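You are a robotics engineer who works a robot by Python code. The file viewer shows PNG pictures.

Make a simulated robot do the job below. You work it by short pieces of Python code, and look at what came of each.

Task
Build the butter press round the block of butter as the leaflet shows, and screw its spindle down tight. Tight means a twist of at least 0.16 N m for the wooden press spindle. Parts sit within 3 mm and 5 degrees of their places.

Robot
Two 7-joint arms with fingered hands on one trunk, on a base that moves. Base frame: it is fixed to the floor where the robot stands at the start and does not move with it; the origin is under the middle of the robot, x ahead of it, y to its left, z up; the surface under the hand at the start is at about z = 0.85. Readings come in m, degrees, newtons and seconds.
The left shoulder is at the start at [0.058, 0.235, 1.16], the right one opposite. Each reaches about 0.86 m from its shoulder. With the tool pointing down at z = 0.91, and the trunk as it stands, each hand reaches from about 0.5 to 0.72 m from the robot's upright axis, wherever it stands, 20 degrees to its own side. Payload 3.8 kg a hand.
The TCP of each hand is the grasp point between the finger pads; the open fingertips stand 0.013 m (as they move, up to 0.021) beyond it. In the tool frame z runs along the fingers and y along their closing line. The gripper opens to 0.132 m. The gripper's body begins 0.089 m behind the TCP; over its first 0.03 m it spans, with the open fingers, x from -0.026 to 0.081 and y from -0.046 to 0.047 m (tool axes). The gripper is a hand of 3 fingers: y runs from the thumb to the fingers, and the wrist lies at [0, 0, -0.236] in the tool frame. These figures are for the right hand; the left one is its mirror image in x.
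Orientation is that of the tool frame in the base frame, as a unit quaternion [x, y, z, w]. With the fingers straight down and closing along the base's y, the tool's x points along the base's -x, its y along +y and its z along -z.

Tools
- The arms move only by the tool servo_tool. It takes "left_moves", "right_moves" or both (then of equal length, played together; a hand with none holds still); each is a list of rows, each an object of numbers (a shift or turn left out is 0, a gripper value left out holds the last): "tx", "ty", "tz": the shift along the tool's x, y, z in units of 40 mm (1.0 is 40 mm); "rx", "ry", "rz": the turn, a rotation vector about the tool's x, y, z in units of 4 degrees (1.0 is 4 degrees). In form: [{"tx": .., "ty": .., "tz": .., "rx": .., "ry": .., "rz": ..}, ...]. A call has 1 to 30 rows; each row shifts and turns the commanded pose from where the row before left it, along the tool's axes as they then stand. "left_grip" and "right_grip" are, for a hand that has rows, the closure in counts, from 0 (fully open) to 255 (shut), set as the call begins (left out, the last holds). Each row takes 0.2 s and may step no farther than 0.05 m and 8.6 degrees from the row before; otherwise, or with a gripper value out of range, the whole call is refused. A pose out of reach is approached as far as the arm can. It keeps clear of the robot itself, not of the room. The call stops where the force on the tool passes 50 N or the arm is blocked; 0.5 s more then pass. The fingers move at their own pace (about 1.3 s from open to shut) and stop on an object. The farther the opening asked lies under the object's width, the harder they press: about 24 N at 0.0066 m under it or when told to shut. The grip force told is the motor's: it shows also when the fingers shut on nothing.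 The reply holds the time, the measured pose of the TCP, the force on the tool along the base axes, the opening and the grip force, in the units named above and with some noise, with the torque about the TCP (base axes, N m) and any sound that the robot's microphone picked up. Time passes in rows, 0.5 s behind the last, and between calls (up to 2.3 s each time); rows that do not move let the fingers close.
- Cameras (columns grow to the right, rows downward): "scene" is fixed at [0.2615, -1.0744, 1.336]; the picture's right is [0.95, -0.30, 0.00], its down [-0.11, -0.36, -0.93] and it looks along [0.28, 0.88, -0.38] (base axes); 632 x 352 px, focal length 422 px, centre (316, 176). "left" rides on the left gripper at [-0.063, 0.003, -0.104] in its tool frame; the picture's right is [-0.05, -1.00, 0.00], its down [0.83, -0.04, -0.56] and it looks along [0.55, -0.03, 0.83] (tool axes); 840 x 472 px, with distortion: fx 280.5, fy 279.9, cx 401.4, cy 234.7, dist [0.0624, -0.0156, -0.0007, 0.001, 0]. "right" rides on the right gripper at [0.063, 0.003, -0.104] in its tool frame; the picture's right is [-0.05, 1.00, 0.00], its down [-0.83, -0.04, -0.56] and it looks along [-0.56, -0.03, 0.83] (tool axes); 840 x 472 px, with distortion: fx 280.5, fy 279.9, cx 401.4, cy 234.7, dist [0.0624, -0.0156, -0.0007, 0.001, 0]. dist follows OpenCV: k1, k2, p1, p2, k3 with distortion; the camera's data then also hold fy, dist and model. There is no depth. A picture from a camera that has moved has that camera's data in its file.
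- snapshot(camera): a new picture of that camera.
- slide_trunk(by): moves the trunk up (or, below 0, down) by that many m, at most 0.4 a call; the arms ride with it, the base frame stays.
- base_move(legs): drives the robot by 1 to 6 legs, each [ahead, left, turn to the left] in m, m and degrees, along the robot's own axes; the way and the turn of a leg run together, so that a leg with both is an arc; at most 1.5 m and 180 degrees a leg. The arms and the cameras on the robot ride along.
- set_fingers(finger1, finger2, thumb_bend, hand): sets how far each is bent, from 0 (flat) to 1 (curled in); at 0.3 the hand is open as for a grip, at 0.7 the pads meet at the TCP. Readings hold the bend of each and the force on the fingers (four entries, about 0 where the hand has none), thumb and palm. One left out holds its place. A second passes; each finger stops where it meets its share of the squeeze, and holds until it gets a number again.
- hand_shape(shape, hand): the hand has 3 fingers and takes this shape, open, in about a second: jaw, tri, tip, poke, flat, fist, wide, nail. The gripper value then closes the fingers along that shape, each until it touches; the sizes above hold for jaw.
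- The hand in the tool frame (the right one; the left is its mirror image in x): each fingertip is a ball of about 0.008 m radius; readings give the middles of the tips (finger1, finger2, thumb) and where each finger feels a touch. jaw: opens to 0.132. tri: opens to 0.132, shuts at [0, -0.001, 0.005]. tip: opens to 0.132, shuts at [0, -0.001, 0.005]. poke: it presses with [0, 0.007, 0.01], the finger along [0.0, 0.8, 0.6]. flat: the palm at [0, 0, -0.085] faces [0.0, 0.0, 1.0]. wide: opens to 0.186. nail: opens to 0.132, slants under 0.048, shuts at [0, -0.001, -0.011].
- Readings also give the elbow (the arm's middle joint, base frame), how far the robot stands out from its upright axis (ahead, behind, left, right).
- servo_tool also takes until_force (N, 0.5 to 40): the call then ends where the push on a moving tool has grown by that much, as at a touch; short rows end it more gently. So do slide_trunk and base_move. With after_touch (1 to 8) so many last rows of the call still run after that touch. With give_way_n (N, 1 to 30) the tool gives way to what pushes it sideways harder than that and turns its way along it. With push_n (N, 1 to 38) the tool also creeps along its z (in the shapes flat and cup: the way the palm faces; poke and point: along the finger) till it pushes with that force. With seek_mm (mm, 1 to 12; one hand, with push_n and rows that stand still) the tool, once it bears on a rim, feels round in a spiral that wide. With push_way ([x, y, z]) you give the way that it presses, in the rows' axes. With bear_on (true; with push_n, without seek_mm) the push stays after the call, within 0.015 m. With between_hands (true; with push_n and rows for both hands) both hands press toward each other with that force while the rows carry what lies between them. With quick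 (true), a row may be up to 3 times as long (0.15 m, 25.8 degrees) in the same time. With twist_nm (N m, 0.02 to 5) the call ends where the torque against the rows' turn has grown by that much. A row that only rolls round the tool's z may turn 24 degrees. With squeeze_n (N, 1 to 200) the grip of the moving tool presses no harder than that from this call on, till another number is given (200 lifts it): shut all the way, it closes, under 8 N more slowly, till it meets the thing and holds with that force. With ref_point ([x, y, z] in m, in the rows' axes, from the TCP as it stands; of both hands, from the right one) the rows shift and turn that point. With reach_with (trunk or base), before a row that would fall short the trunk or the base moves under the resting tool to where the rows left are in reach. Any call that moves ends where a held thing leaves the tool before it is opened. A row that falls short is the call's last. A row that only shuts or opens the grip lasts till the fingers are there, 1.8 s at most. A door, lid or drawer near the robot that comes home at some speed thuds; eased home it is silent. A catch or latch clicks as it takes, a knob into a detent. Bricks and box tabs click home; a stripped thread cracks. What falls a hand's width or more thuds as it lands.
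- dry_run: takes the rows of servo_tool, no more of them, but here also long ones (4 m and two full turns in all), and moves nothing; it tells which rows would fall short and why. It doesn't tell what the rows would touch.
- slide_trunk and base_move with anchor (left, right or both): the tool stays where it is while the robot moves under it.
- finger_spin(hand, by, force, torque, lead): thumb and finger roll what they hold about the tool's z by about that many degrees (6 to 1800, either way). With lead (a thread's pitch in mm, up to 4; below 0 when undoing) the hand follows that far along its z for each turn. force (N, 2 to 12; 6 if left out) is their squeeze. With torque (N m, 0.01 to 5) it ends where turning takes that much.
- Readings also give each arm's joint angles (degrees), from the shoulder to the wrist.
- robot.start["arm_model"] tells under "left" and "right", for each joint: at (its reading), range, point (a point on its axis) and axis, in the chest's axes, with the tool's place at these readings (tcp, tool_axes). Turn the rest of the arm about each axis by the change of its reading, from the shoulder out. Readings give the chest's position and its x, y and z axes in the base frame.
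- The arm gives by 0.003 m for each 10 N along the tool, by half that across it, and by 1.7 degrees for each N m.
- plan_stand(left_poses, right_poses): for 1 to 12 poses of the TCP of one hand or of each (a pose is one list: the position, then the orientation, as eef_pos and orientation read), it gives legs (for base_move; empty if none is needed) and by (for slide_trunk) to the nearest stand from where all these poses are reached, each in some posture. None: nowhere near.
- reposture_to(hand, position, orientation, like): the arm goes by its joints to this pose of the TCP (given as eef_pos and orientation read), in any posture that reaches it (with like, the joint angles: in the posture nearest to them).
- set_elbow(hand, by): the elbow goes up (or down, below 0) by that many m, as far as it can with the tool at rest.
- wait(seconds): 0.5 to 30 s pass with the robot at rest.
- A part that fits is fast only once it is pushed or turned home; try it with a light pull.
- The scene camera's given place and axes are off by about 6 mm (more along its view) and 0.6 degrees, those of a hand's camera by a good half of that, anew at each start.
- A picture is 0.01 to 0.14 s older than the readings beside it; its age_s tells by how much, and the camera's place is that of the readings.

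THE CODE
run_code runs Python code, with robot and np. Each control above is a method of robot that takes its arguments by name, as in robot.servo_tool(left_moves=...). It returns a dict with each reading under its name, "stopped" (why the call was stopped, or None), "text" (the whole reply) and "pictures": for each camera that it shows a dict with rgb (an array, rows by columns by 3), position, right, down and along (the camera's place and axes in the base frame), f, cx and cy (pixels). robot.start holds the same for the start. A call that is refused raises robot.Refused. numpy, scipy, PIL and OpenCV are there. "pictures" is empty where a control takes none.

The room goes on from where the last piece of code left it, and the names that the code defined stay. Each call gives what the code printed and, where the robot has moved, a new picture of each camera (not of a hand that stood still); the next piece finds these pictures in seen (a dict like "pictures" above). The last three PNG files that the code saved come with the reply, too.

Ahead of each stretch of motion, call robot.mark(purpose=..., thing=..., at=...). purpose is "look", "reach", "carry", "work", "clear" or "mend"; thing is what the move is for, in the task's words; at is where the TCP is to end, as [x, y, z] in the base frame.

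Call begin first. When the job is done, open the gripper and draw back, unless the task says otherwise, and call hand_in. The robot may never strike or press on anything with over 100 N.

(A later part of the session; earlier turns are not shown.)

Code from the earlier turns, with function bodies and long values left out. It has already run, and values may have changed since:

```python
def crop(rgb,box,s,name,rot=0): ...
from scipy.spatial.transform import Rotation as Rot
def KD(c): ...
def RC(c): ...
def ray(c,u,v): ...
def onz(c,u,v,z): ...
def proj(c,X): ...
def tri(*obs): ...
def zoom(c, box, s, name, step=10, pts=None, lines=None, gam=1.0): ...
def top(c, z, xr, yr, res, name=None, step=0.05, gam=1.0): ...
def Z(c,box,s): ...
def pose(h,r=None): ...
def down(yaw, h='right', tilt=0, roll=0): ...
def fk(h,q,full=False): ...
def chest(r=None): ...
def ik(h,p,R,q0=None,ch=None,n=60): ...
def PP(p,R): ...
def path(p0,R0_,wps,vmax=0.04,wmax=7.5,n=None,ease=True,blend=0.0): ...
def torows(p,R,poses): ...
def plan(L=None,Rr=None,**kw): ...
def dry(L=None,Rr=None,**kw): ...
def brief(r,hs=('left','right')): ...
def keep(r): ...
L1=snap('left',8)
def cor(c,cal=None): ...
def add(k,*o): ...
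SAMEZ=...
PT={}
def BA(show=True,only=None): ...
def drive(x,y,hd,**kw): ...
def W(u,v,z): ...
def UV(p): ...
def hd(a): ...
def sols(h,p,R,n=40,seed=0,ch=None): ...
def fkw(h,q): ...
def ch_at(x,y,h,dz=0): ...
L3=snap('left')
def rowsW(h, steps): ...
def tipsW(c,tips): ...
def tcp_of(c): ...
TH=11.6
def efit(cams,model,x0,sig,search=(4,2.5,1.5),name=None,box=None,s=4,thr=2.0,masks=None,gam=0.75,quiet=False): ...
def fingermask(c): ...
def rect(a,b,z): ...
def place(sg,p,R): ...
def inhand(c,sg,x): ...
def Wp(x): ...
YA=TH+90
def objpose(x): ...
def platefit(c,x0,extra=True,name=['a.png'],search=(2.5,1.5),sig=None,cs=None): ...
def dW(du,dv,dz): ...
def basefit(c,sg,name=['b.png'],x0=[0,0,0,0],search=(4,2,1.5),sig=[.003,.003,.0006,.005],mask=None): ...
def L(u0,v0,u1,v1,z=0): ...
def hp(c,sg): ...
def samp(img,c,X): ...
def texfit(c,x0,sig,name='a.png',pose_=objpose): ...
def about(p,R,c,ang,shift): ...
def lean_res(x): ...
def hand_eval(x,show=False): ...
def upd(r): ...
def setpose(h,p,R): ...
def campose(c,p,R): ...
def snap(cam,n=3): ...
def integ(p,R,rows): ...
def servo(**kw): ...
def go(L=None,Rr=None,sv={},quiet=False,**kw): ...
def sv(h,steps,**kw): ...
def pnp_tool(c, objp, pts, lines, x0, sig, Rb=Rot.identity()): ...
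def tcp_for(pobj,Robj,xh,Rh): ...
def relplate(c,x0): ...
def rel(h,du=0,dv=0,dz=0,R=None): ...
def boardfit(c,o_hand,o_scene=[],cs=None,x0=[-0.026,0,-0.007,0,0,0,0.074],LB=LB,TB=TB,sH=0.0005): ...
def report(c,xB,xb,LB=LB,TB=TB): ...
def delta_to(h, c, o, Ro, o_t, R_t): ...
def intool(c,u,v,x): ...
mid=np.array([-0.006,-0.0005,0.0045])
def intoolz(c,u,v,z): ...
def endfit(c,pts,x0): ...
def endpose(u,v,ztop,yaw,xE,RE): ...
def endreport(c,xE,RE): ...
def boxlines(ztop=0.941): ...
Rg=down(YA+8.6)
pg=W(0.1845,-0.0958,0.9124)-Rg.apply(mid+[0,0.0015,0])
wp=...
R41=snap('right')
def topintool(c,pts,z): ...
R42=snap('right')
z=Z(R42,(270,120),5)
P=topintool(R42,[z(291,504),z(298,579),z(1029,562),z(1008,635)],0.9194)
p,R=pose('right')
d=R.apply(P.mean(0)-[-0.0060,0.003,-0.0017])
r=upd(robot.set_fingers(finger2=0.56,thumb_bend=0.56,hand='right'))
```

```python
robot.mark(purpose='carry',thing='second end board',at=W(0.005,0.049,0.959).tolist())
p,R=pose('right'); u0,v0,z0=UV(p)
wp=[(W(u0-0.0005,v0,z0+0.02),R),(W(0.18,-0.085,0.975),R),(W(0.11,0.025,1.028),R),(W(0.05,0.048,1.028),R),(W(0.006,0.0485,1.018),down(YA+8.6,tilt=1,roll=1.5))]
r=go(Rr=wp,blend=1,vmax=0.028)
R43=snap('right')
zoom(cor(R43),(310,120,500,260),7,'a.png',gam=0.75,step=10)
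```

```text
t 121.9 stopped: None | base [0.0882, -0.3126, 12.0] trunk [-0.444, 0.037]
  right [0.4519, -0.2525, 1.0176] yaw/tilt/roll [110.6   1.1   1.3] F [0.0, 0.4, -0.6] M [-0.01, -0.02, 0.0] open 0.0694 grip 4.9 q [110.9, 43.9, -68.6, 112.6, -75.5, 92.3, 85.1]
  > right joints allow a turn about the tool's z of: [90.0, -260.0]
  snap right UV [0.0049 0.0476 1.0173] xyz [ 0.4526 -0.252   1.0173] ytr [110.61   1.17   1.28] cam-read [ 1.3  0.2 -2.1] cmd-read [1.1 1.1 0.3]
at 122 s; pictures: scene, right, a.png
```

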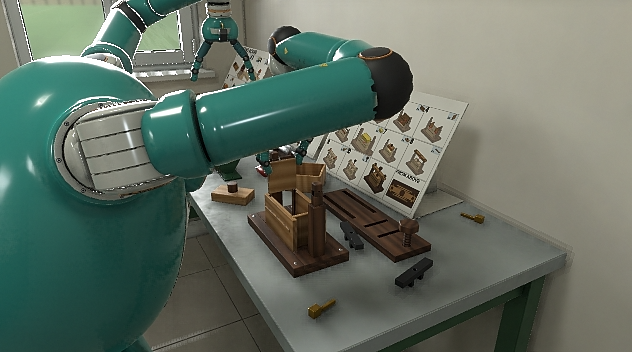

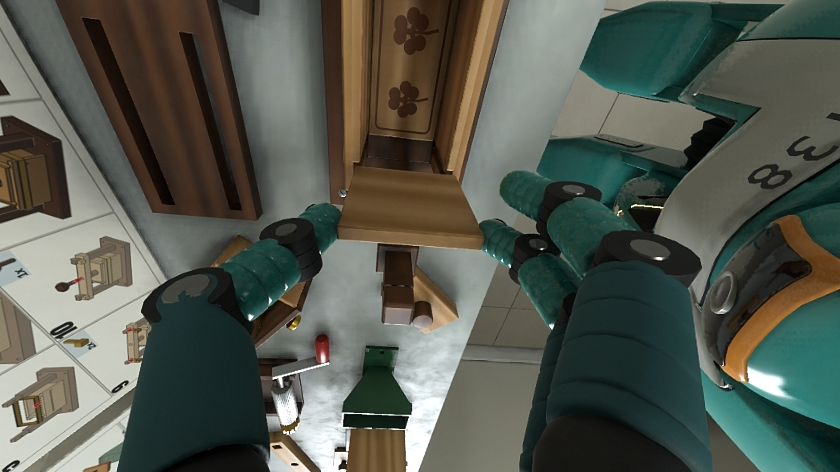

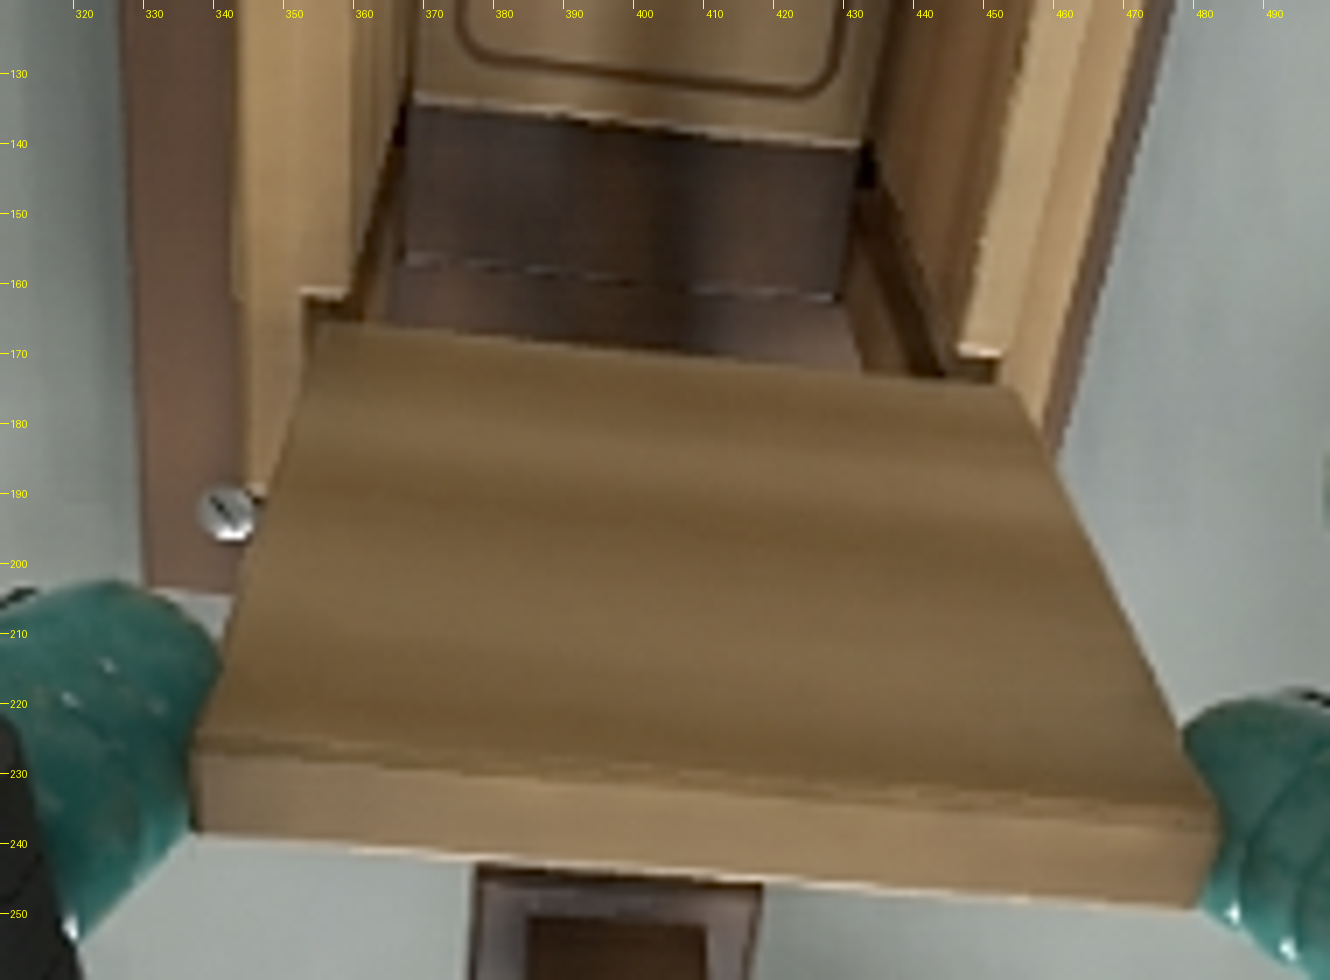

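```python
z=Z(R43,(310,120),7)
xE,RE=endfit(R43,[((1,-1,0),z(190,740)),((1,1,0),z(1221,815)),((-1,-1,0),z(192,832)),((-1,1,0),z(1196,910)),((1,-1,1),z(320,320)),((1,1,1),z(1011,386))],[-0.0065,0.005,-0.002,0.03,0,0.15])
o,Ro=endreport(R43,xE,RE)
for nm,xy in dict(Bfloor=(301,296),Bin=(350,298),Bout=(243,296),Fin=(957,355),Ffloor=(1002,358),Fout=(1066,358)).items(): print(nm,UV(onz(cor(R43),*z(*xy)[1:],0.941)))
```

```text
in tool [-0.0068  0.006  -0.0013] [1.6291 0.4704 9.1225] res [ 0.1 -0.5  0.3  0.1  0.1  0.5 -0.6 -0.2 -0.6  0.   0.7  0.1]
(1, -1, 1) [0.0296 0.0505 0.95  ]
(1, 1, 1) [-0.0334  0.0506  0.9497]
(1, -1, 0) [0.0294 0.0497 1.019 ]
(1, 1, 0) [-0.0336  0.0498  1.0187]
Bfloor [0.032  0.0518 0.941 ]
Bin [0.0275 0.0515 0.941 ]
Bout [0.0372 0.0524 0.941 ]
Fin [-0.0295  0.0514  0.941 ]
Ffloor [-0.0338  0.0513  0.941 ]
Fout [-0.0398  0.0508  0.941 ]
at 122 s; pictures: none, as the robot has not moved
```

```python
r=sv('right',[dW(0.0007,0.002,-0.003),dW(0.0003,0.0009,-0.0035)])
R44=snap('right')
zoom(cor(R44),(320,135,480,205),9,'a.png',gam=0.7,step=10)
o,Ro=endreport(R44,xE,RE)
```

```text
t 122.7 stopped: None | base [0.0882, -0.3126, 12.0] trunk [-0.444, 0.037]
  right [0.4552, -0.2506, 1.0091] yaw/tilt/roll [110.6   1.2   1.4] F [-0.3, -0.2, 0.1] M [0.01, 0.03, -0.01] open 0.0694 grip 5.6 q [110.4, 43.3, -69.2, 112.0, -76.3, 91.8, 84.9]
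  > right joints allow a turn about the tool's z of: [90.0, -260.0]
   UV [0.0068 0.0503 1.0107] tips [[0.0134, 0.0511, 0.005], [-0.0115, 0.0428, 0.0063], [-0.0006, -0.0321, 0.0035]] ff [0.0, 5.3, 0.0, 0.1, 5.3, 0.1]
  snap right UV [0.0071 0.0496 1.0101] xyz [ 0.4544 -0.2497  1.0101] ytr [110.62   1.17   1.36] cam-read [-1.5  1.4  1.8] cmd-read [-1.2  1.5  1.6]
(1, -1, 1) [0.0318 0.0524 0.9427]
(1, 1, 1) [-0.0312  0.0525  0.9426]
(1, -1, 0) [0.0316 0.0517 1.0117]
(1, 1, 0) [-0.0314  0.0518  1.0116]
at 123 s; pictures: scene, right, a.png
```

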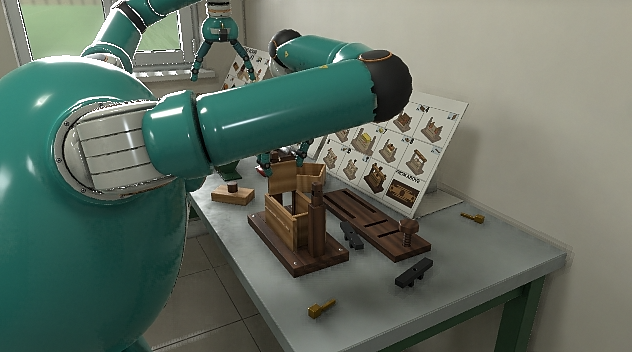

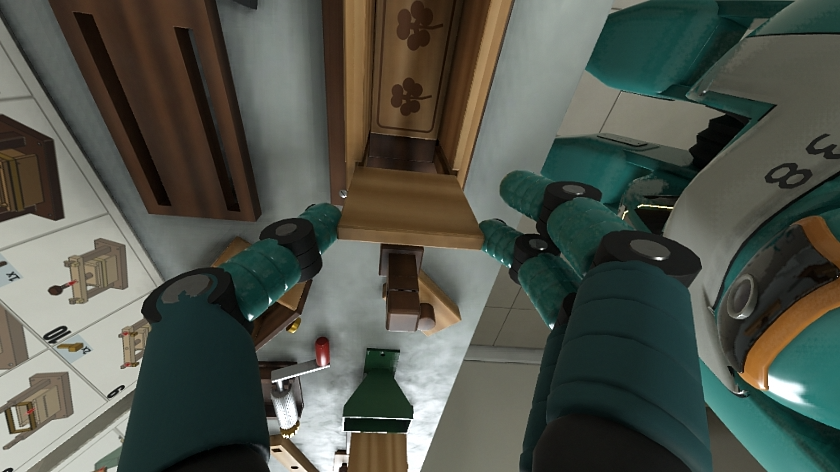

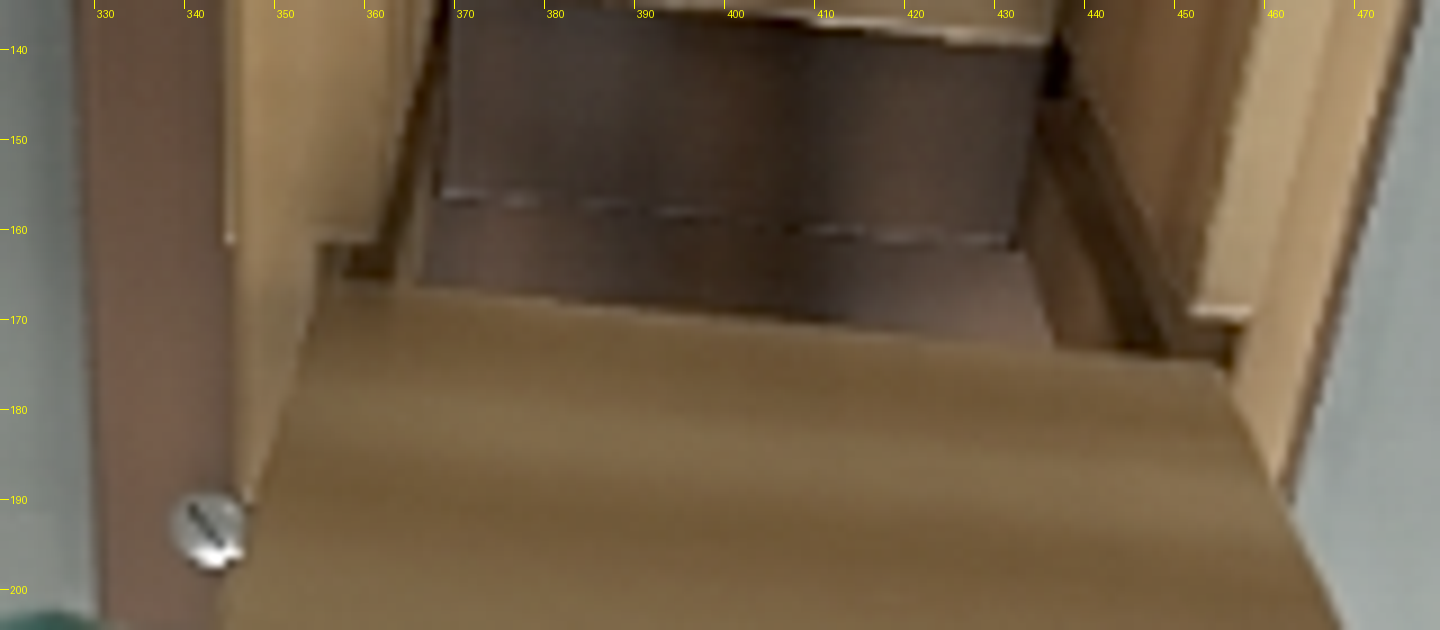

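```python
r=sv('right',[dW(-0.0008,-0.0003,-0.0005),[0,0,-0.002],[0,0,-0.003]]+[[0,0,-0.005]]*8+[[0,0,-0.004],[0,0,-0.002]],until_force=2)
R45=snap('right')
o,Ro=endreport(R45,xE,RE)
```

```text
t 125.6 stopped: None | base [0.0882, -0.3126, 12.0] trunk [-0.444, 0.037]
  right [0.4517, -0.2485, 0.9583] yaw/tilt/roll [110.6   1.2   1.4] F [0.0, 0.3, 0.3] M [0.02, 0.01, 0.0] open 0.0694 grip 5.5 q [105.8, 42.0, -72.7, 113.8, -82.4, 88.2, 85.9]
  > right joints allow a turn about the tool's z of: [90.0, -250.0]
   UV [0.0056 0.0504 0.9589] tips [[0.0134, 0.0511, 0.005], [-0.0115, 0.0428, 0.0063], [-0.0006, -0.0321, 0.0035]] ff [0.0, 5.3, 0.0, 0.0, 5.5, 0.0]
  snap right UV [0.0053 0.0507 0.9589] xyz [ 0.4524 -0.249   0.9589] ytr [110.63   1.18   1.4 ] cam-read [ 1.2 -1.   1.8] cmd-read [ 1.1 -0.7  0.6]
(1, -1, 1) [0.0299 0.0535 0.8915]
(1, 1, 1) [-0.0331  0.0536  0.8914]
(1, -1, 0) [0.0298 0.0528 0.9605]
(1, 1, 0) [-0.0332  0.0529  0.9604]
at 126 s; pictures: scene, right
```

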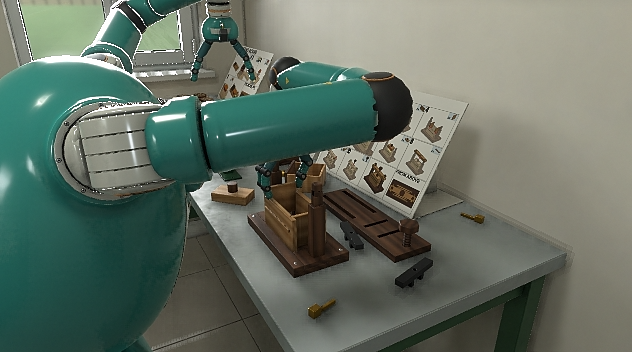

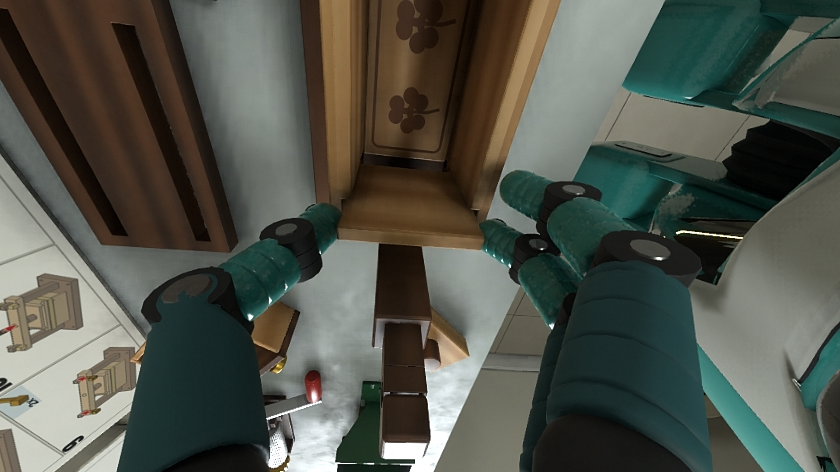

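```python
robot.mark(purpose='clear',thing='second end board',at=W(0,0.03,1.06).tolist())
r=upd(robot.set_fingers(finger2=0.47,thumb_bend=0.51,hand='right')); brief(r,['right']); print(r['right_fingertips'])
R46=snap('right')
def boxlines(ztop=0.941): 
    Rz=Rot.from_euler('z',TH,degrees=True)
    return sum([place(rect(0.0047,0.0697,0),W(s*0.0333,0,ztop),Rz)+place(rect(0.0315,0.0036,0),W(0,s*0.055,ztop),Rz) for s in(-1,1)],[])
zoom(cor(R46),(280,0,580,260),4,'a.png',gam=0.7,step=20,lines=boxlines())
```

```text
t 126.7 stopped: None | base [0.0882, -0.3126, 12.0] trunk [-0.444, 0.037]
  right [0.4517, -0.2485, 0.9588] yaw/tilt/roll [110.6   1.2   1.4] F [0.3, -0.5, -0.2] M [-0.02, -0.01, 0.0] open 0.0771 grip 0.1 q [105.9, 42.0, -72.6, 113.8, -82.4, 88.2, 85.9]
[[0.0134, 0.0511, 0.005], [-0.0119, 0.0467, 0.0061], [-0.0003, -0.0409, 0.0039]]
  snap right UV [0.0053 0.0507 0.9592] xyz [ 0.4524 -0.249   0.9592] ytr [110.62   1.19   1.38] cam-read [ 1.3 -1.   1.8] cmd-read [ 1.1 -0.7  0.1]
at 127 s; pictures: scene, right, a.png
```

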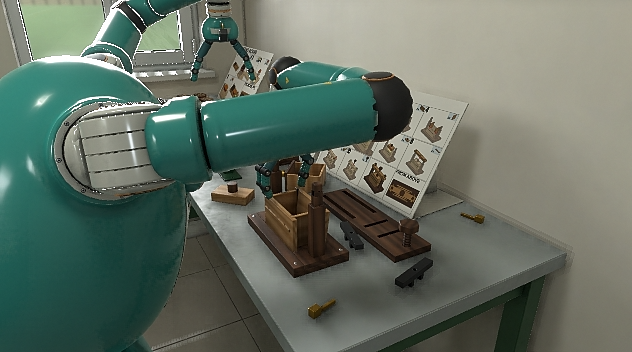

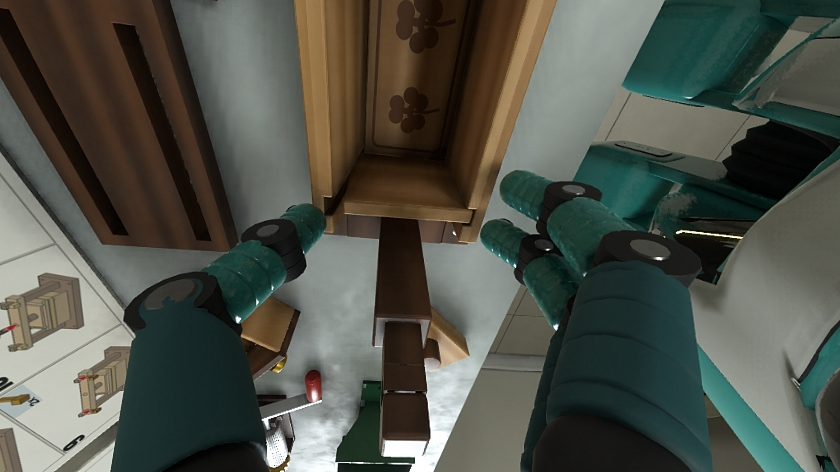

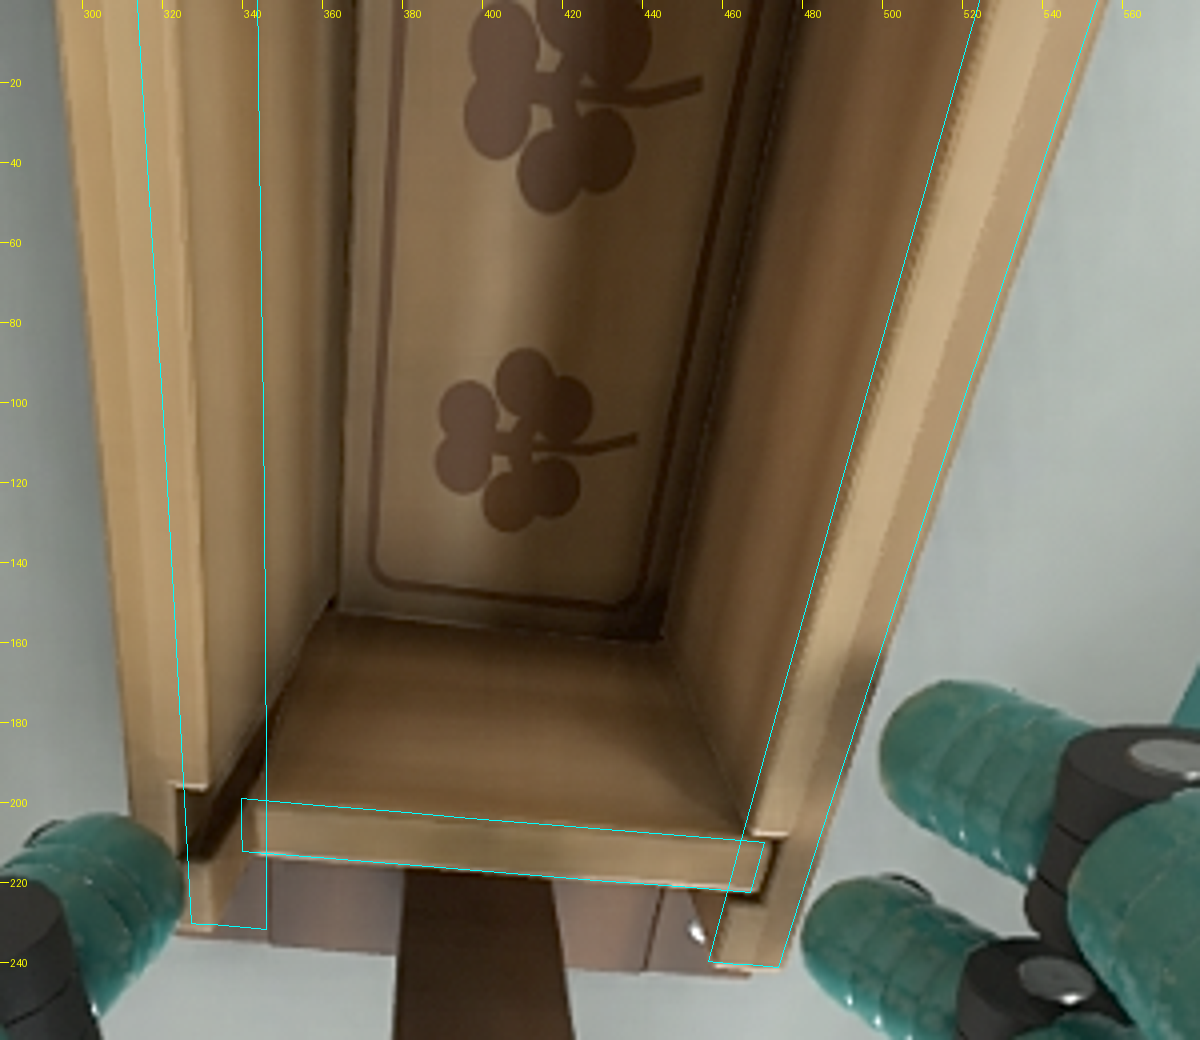

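```python
robot.mark(purpose='mend',thing='back long side',at=W(0,0.035,0.94).tolist())
r=sv('right',[dW(-0.001,-0.003,0.009)])
r=go(Rr=[(W(0.0,0.035,0.969),down(YA))],n=3,sv=dict(right_grip=45,squeeze_n=6)); print(r['right_fingertips'])
r=sv('right',[[0,0,-0.01]]*2+[[0,0,-0.009]],until_force=2)
r=sv('right',[[0,0,0]]*3,grip=109,squeeze_n=5)
R47=snap('right')
zoom(cor(R47),(220,0,570,320),3.5,'a.png',gam=0.7,step=20,lines=boxlines())
```

```text
t 127.3 stopped: None | base [0.0882, -0.3126, 12.0] trunk [-0.444, 0.037]
  right [0.4523, -0.2507, 0.9703] yaw/tilt/roll [110.6   1.1   1.3] F [0.8, -0.4, -0.1] M [0.04, -0.01, 0.01] open 0.0772 grip 0.1 q [106.6, 42.5, -71.9, 114.0, -81.2, 88.9, 85.9]
  > right joints allow a turn about the tool's z of: [90.0, -260.0]
   UV [0.0047 0.0479 0.9686] tips [[0.0134, 0.0511, 0.005], [-0.0119, 0.0467, 0.0061], [-0.001, -0.0396, 0.0047]] ff [0.1, 0.0, 0.1, 0.0, 0.1, 0.0]
t 128.3 stopped: None | base [0.0882, -0.3126, 12.0] trunk [-0.444, 0.037]
  right [0.4516, -0.2664, 0.9677] yaw/tilt/roll [101.4  -0.2   0.1] F [0.7, -0.7, -1.1] M [0.03, -0.02, 0.0] open 0.1075 grip 0.0 q [107.0, 44.6, -72.6, 117.4, -82.1, 89.1, 96.5]
  > right joints allow a turn about the tool's z of: [80.0, -270.0]
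[[0.0115, 0.0621, 0.0062], [-0.0121, 0.0614, 0.0047], [0.0008, -0.0639, 0.0037]]
t 129.8 stopped: None | base [0.0882, -0.3126, 12.0] trunk [-0.444, 0.037]
  right [0.4511, -0.2668, 0.941] yaw/tilt/roll [101.4  -0.2   0.1] F [0.1, 0.0, 0.0] M [0.01, 0.02, -0.02] open 0.1076 grip 0.0 q [104.5, 43.6, -74.7, 117.8, -85.6, 87.4, 96.9]
  > right joints allow a turn about the tool's z of: [70.0, -270.0]
   UV [0.0003 0.0343 0.94  ] tips [[0.0115, 0.0621, 0.0062], [-0.0121, 0.0614, 0.0047], [0.0008, -0.0639, 0.0037]] ff [0.0, 0.0, 0.1, 0.0, 0.1, 0.0]
t 131.6 stopped: None | base [0.0882, -0.3126, 12.0] trunk [-0.444, 0.037]
  right [0.451, -0.2666, 0.9414] yaw/tilt/roll [101.4  -0.2   0.1] F [-0.4, 0.1, 0.5] M [0.04, 0.01, -0.01] open 0.0763 grip 0.1 q [104.5, 43.7, -74.7, 117.8, -85.6, 87.4, 96.9]
  > right joints allow a turn about the tool's z of: [70.0, -270.0]
   UV [0.0004 0.0341 0.9404] tips [[0.0119, 0.0457, 0.0062], [-0.0119, 0.046, 0.005], [0.0002, -0.0471, 0.0038]] ff [0.1, 0.0, 0.0, 0.1, 0.1, 0.1]
  snap right UV [0.0004 0.0338 0.941 ] xyz [ 0.451  -0.2665  0.941 ] ytr [101.48  -0.22   0.03] cam-read [ 0.3 -0.3  0.1] cmd-read [-0.1  0.4 -1. ]
at 132 s; pictures: scene, right, a.png
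```

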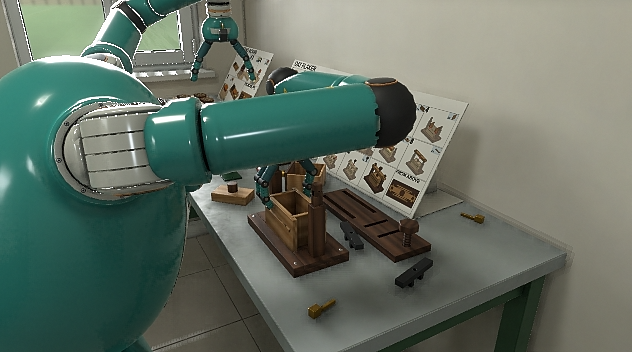

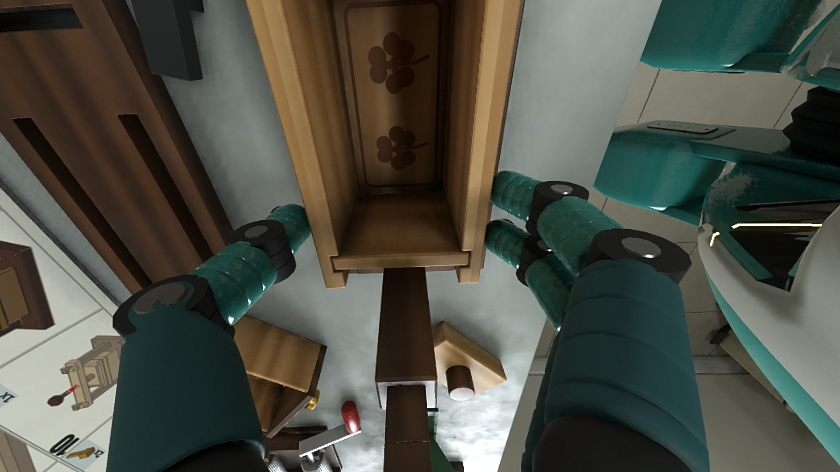

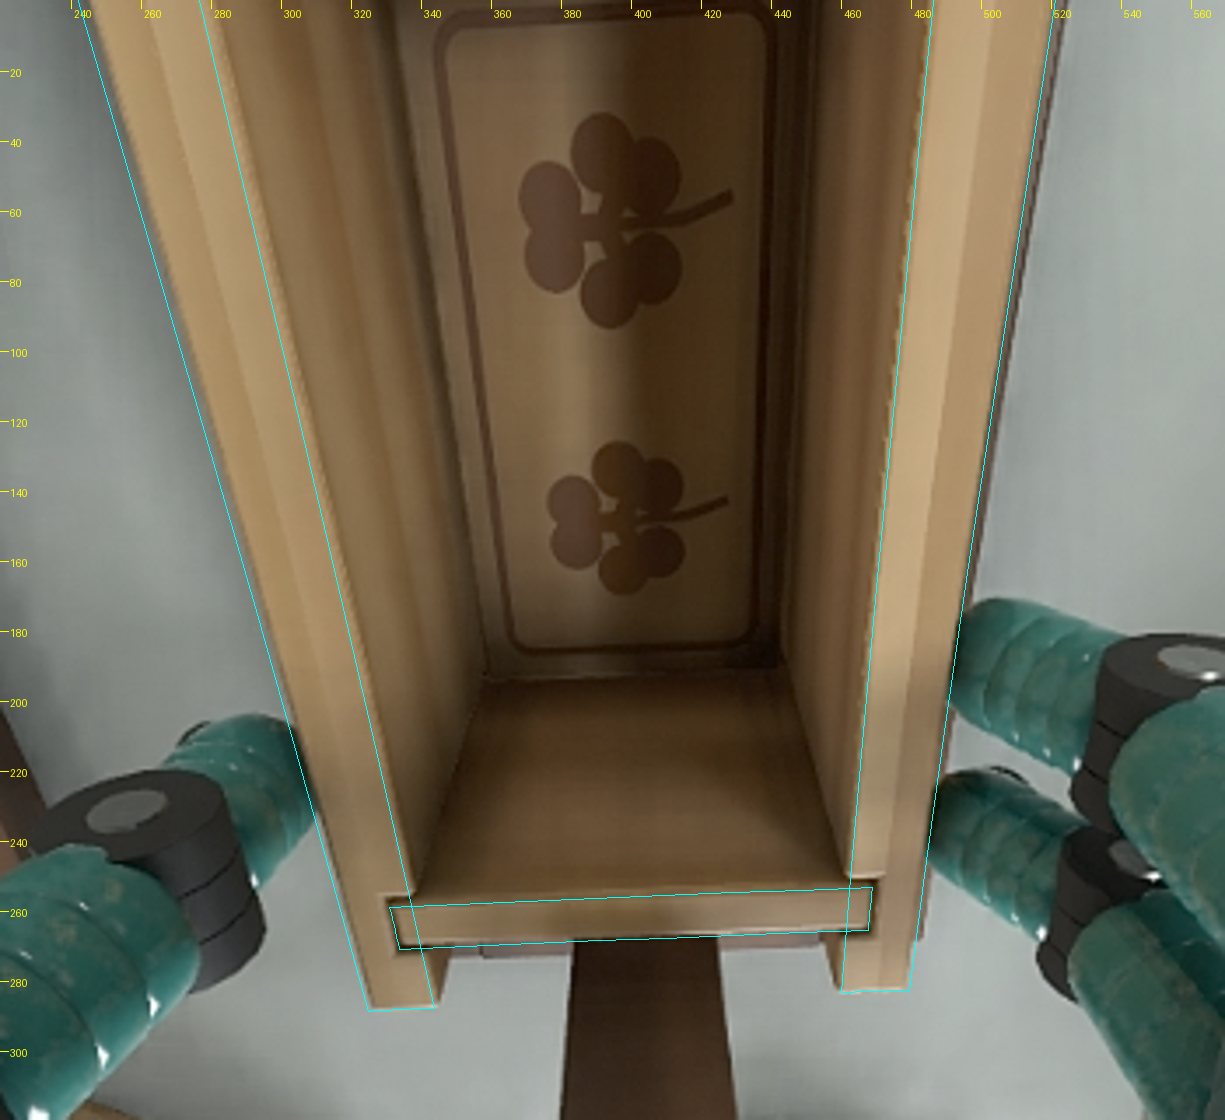

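```python
L4=snap('left')
zoom(cor(L4),(290,230,520,380),6,'a.png',gam=0.9,step=10)
zoom(cor(L3),(220,200,420,360),6.5,'b.png',gam=0.9,step=10)
top(cor(L1),0.85,(0.0,0.9),(0.1,1.2),0.0009,'c.png')
```

```text
snap left UV [-0.0118  0.3889  1.149 ] xyz [0.3677 0.0789 1.149 ] ytr [86.99  7.84 -0.17] cam-read [-0.6 -0.9 -0.3] cmd-read
at 132 s; pictures: a.png, b.png, c.png
```

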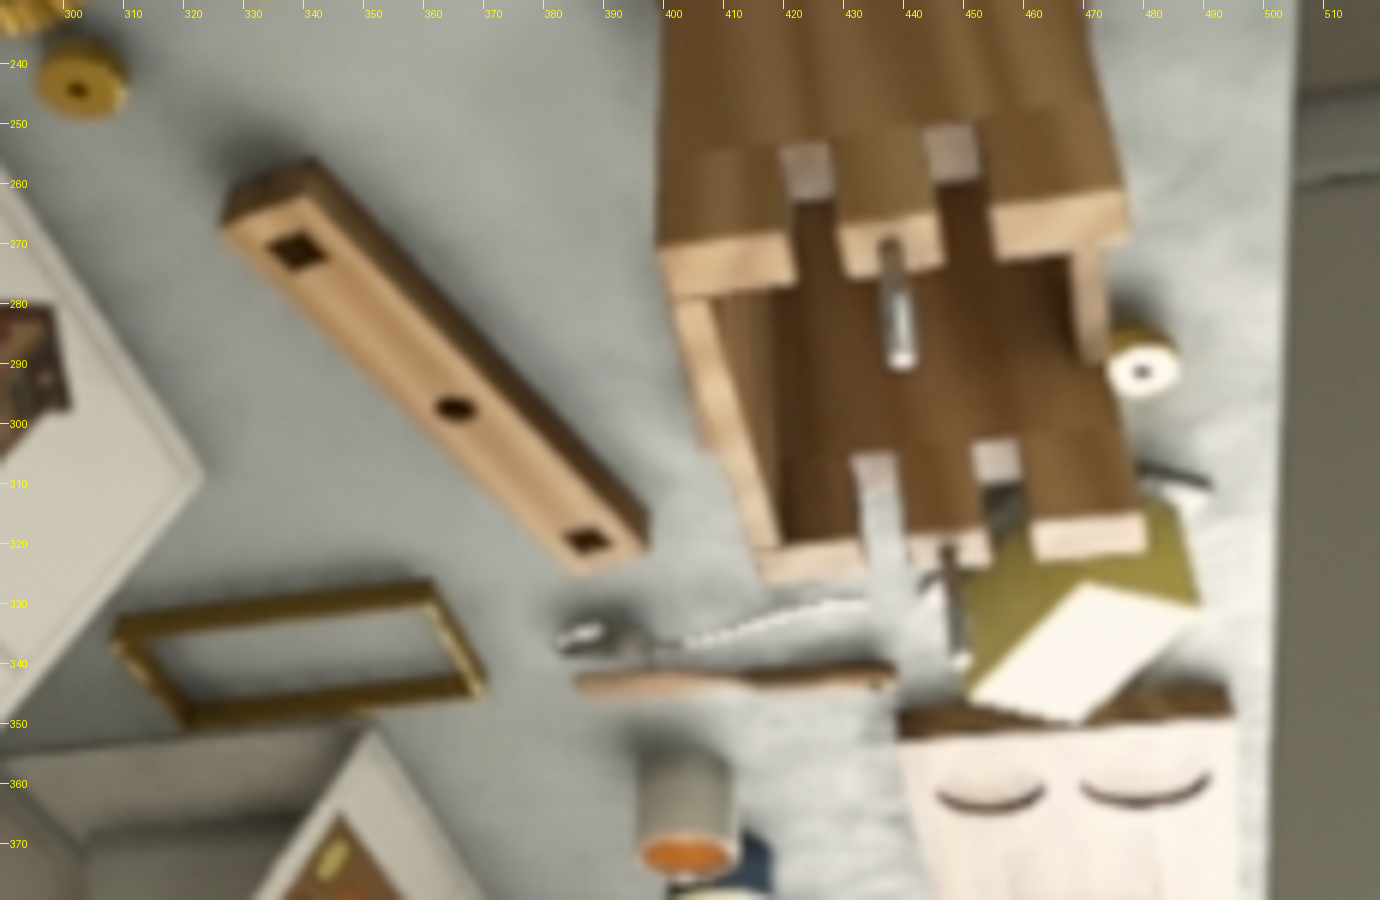

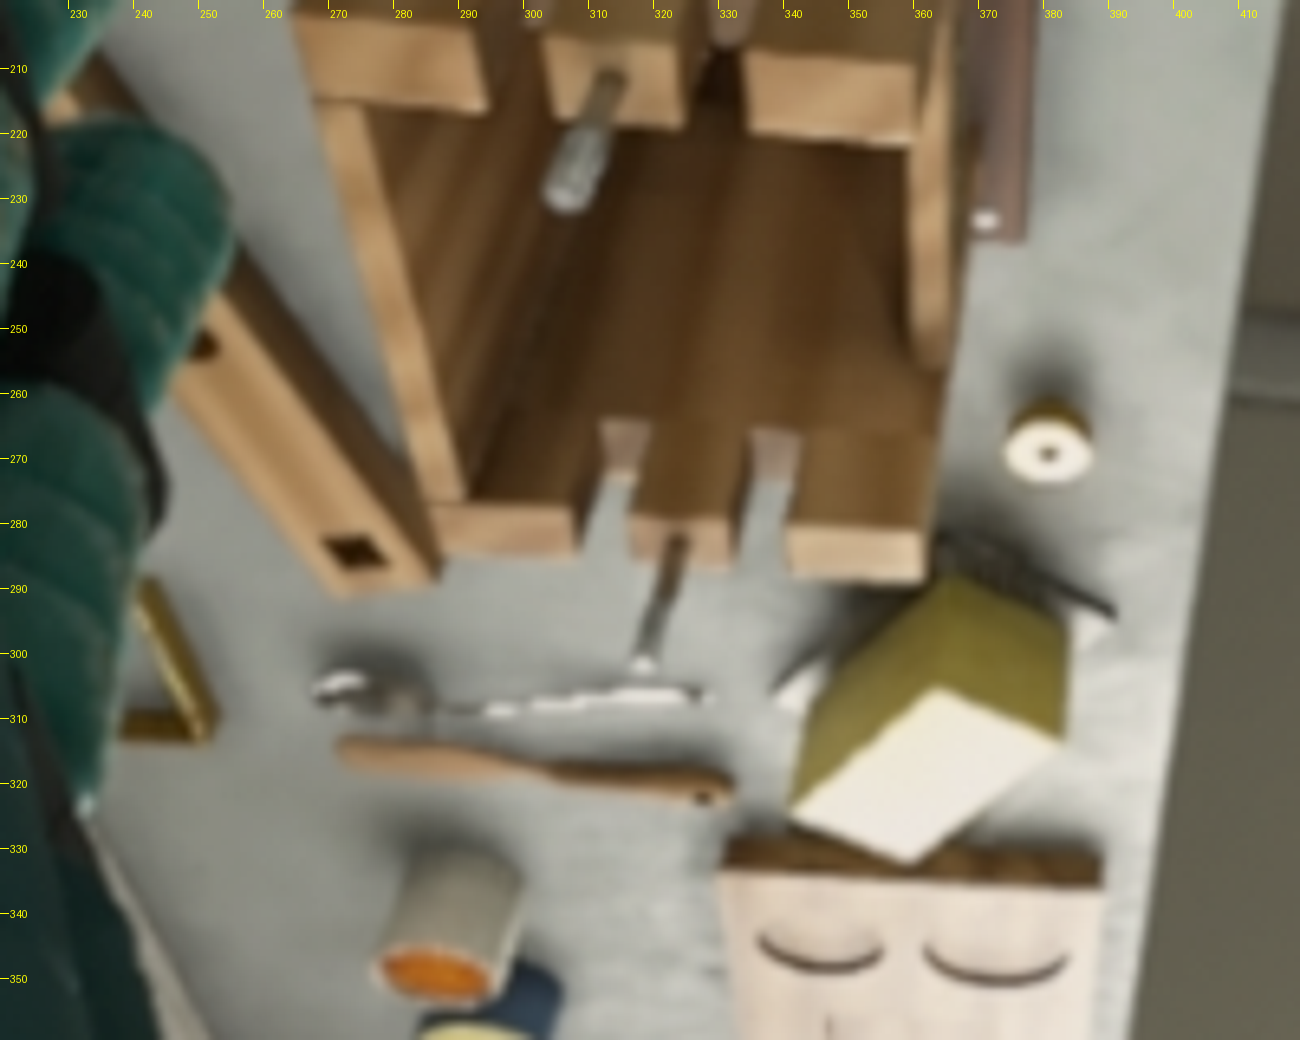

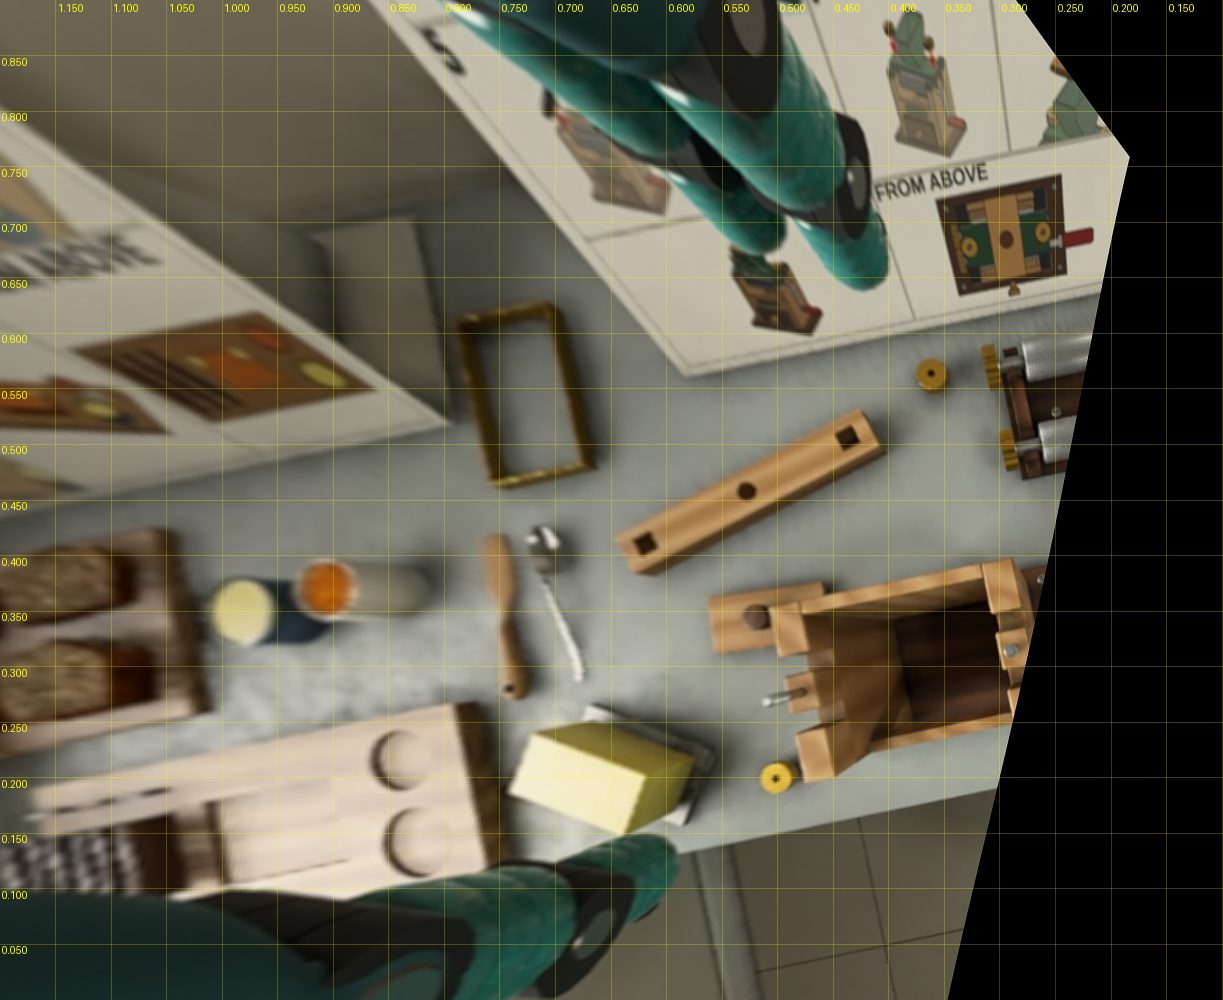

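```python
l1=Z(L1,(240,100),4.4); l4=Z(L4,(290,230),6); l3=Z(L3,(220,200),6.5)
add('cb_n',l1(364,315),l4(297,250)); add('cb_c',l1(568,497),l4(455,408),l3(200,345)); add('cb_f',l1(731,643),l4(588,541),l3(354,551))
add('cb_nBt',l1(279,299),l4(219,230)); add('cb_nFt',l1(349,234),l4(304,195)); add('cb_nFb',l1(359,213),l4(315,153)); add('cb_fFt',l1(794,651),l4(646,554),l3(436,586)); add('cb_fBt',l1(734,688),l4(577,577),l3(338,597))
add('nut1',l1(94,136),l4(78,90)); add('nut2',l1(1263,317),l4(1142,371),l3(1048,454))
add('bt1',l1(1233,572),l4(1087,582),l3(937,687)); add('bt2',l1(1372,585),l4(1201,607),l3(1067,746)); add('bt3',l1(1254,764),l4(1078,724),l3(909,863)); add('bt4',l1(1132,745),l4(968,699),l3(789,816))
add('bb1',l1(1199,492),l3(952,572)); add('pap',l1(1363,486),l4(1213,490),l3(1118,617))
add('hp_nB',l1(346,826),l4(110,641)); add('hp_nF',l1(608,750),l4(430,600),l3(148,596)); add('hp_fF',l1(688,848),l4(488,690),l3(208,744)); add('hp_fB',l1(437,917),l4(189,731))
add('fl_pin',l1(1056,373),l4(961,661),l3(643,664)); add('fl_c',l1(1145,293),l4(1035,560),l3(792,577))
add('leaf2',l1(378,633),l4(207,472)); add('jam',l1(897,985),l4(686,856),l3(437,973)); add('knife',l1(1046,784),l4(878,684),l3(703,797))
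SAMEZ+=[['cb_n','cb_c','cb_f','cb_nBt','cb_nFt','cb_fFt','cb_fBt'],['bt1','bt2','bt3','bt4'],['hp_nB','hp_nF','hp_fF','hp_fB']]; SAMEZ[2].append('cb_nFb')
BA(show=False)
for k in PT:
    if k.startswith(('cb_','bt','bb','pap','hp','fl_','leaf2','jam','knife','nut')): print(k,PT[k],UV(PT[k]))
```

```text
scene [-0.2196  2.0498  7.6922] [-0.5156  0.2432 -0.2933]
right [ 1.7345 -0.1637  2.8756] [ 0.0906  0.1625 -0.1479]
left [ 0.381  -1.6229  2.0359] [ 0.0773 -0.2637 -0.1534]
pose err mm [[0.2, -0.0, 0.2], [-0.0, 0.2, 0.0], [-0.0, 0.0, 0.0], [0.3, -0.2, -0.2], [-0.7, 0.1, 0.0], [0.3, 0.2, 0.3], [-0.2, -0.1, 0.1], [-0.1, -0.0, -0.3], [0.1, -0.1, -0.1], [-0.0, -0.0, 0.2], [0.2, -0.1, -0.1], [-0.1, 0.1, -0.1]]
big res [('cFRt', 'scene', 0, array([-1.3, -0. ])), ('shL_FR', 'scene', 0, array([1.4, 0.7]))]
cb_n [0.4966 0.4277 0.871 ] [0.1846 0.7046 0.871 ]
cb_c [0.4507 0.514  0.871 ] [0.157  0.7984 0.871 ]
cb_f [0.4067 0.5996 0.8711] [0.1311 0.8911 0.8711]
cb_nBt [0.5212 0.417  0.8711] [0.2066 0.6892 0.8711]
cb_nFt [0.4901 0.4002 0.871 ] [0.1728 0.6791 0.871 ]
cb_nFb [0.4918 0.4021 0.8504] [0.1748 0.6806 0.8504]
cb_fFt [0.3821 0.6095 0.8711] [0.109  0.9057 0.8711]
cb_fBt [0.4113 0.626  0.8711] [0.141  0.9161 0.8711]
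nut1 [0.554  0.358  0.8674] [0.2268 0.6248 0.8674]
nut2 [0.2062 0.49   0.8685] [-0.0873  0.8241  0.8685]
bt1 [0.2205 0.5675 0.905 ] [-0.0576  0.8971  0.905 ]
bt2 [0.1742 0.5837 0.905 ] [-0.0997  0.9223  0.905 ]
bt3 [0.2073 0.674  0.9051] [-0.0492  1.0041  0.9051]
bt4 [0.2538 0.6546 0.9051] [-0.0076  0.9758  0.9051]
bb1 [0.2208 0.5653 0.8614] [-0.0578  0.8949  0.8614]
pap [0.1607 0.5784 0.8568] [-0.1141  0.9198  0.8568]
hp_nB [0.6181 0.6927 0.8629] [0.357  0.9398 0.8629]
hp_nF [0.4759 0.6603 0.8628] [0.2111 0.9367 0.8628]
hp_fF [0.4578 0.741  0.8628] [0.2096 1.0194 0.8628]
hp_fB [0.6003 0.7742 0.8629] [0.3559 1.0232 0.8629]
fl_pin [0.2996 0.3913 1.0312] [-0.0156  0.7086  1.0312]
fl_c [0.276  0.3952 1.0013] [-0.0379  0.7172  1.0013]
leaf2 [0.5579 0.5799 0.8542] [0.2753 0.8414 0.8542]
jam [0.3667 0.836  0.8915] [0.1395 1.1308 0.8915]
knife [0.2825 0.7204 0.8659] [0.0338 1.0344 0.8659]
at 132 s; pictures: none, as the robot has not moved
```

```python
robot.mark(purpose='clear',thing='mould box',at=[0.509,-0.561,1.09])
r=sv('right',[[0,0,0]],grip=85)
wp=[(W(0,0.03,0.985),down(YA)),(W(-0.005,0.0,1.07),down(YA)),([0.48,-0.42,1.095],down(92,tilt=5)),([0.509,-0.561,1.09],down(84,tilt=10))]
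dry(Rr=wp,blend=1,vmax=0.04)
r=go(Rr=wp,blend=1,vmax=0.04)
R48=snap('right')
for nm,(u,v,h) in dict(A=(-0.365,0.58,-5),B=(-0.365,0.25,-5)).items():
    b_=W(u,v,0); ch=ch_at(b_[0],b_[1],h); print(nm,b_)
    for k,(p,R) in dict(hoop=(W(0.283,0.98,0.865),down(191.6,'left')),p281=(W(0,0,0.93),down(281.6,'left')),p281h=(W(0,0,1.07),down(281.6,'left')),p101=(W(0,0,0.93),down(101.6,'left')),butter=(W(-0.054,0.95,0.9),down(249.5,'left')),bar=(W(0.157,0.8,0.865),down(297.6,'left')),mid=(W(0.1,0.5,1.09),down(270,'left'))).items():
        print('   ',k,*ik('left',p,R,[104,45,-70,80,-88,90,0 if k!='p101' else -90],ch=ch))
```

```text
t 132.5 stopped: None | base [0.0882, -0.3126, 12.0] trunk [-0.444, 0.037]
  right [0.451, -0.2666, 0.9413] yaw/tilt/roll [101.4  -0.2   0.1] F [-0.2, 0.6, -0.6] M [0.01, -0.03, 0.01] open 0.0866 grip 0.1 q [104.5, 43.7, -74.7, 117.8, -85.7, 87.4, 96.9]
  > right joints allow a turn about the tool's z of: [70.0, -270.0]
   UV [0.0004 0.034  0.9407] tips [[0.0119, 0.0527, 0.0058], [-0.0124, 0.0525, 0.005], [0.0001, -0.0528, 0.004]] ff [0.0, 0.0, 0.0, 0.0, 0.0, 0.0]
rows {'right_moves': 12} every row is in reach
right fingertips at the last pose, as now bent (base frame): [[0.455, -0.567, 1.081], [0.458, -0.544, 1.086], [0.561, -0.567, 1.085]]
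right my ik [101.5 107.4 -63.  121.3 -59.3  90.3  59.5] 0.0
t 135.4 stopped: None | base [0.0882, -0.3126, 12.0] trunk [-0.444, 0.037]
  right [0.5071, -0.5628, 1.0874] yaw/tilt/roll [83.8 10.2  0.2] F [-0.7, -0.2, 0.3] M [0.02, 0.0, 0.01] open 0.0866 grip 0.1 q [94.4, 107.7, -55.7, 121.4, -58.8, 90.3, 59.7]
  > right joints allow a turn about the tool's z of: [110.0, -230.0]
  snap right UV [-0.0035 -0.2673  1.0881] xyz [ 0.5078 -0.5622  1.0881] ytr [83.78 10.22  0.22] cam-read [ 0.6  0.2 -0.3] cmd-read [1.3 1.3 1.8]
A [-0.0168  0.1951  0.    ]
    hoop [ 71.4  82.8 -64.7  61.8 -82.2  79.  -77.8] 0.0001
    p281 [122.8 -23.  -86.8   2.  -71.8  63.8  74.7] 0.1497
    p281h [136.4 -23.  -86.2   2.  -61.1  71.6  73.8] 0.1392
    p101 [ 122.8  -23.   -86.7    2.   -71.9   63.8 -105.4] 0.1496
    butter [ 61.8 139.7 -81.8 144.  -82.4  47.3   4.1] 0.0001
    bar [ 71.9  87.5 -64.8 110.  -90.   76.3  73.2] 0.0
    mid [120.1  49.2 -74.2  92.1 -70.   97.   76.1] 0.0
B [ 0.0496 -0.1282  0.    ]
    hoop [  60.1   82.9  -61.3   17.5  -73.2   68.5 -125.2] 0.0816
    p281 [108.5  15.  -74.1  79.1 -89.1  89.6 103.3] 0.0
    p281h [125.5  18.9 -73.2  73.1 -72.6  95.2  99.3] 0.0
    p101 [108.3  15.  -73.9  79.1 -89.3  89.7 -76.7] 0.0
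    butter [  87.5  133.3 -121.4   75.3  -52.    60.7  -71.2] 0.0
    bar [ 57.4 107.5 -75.7  74.9 -61.6  62.8  10. ] 0.0001
    mid [106.9 104.4 -69.4 115.5 -66.4  99.7  43.4] 0.0
at 135 s; pictures: scene, right
```

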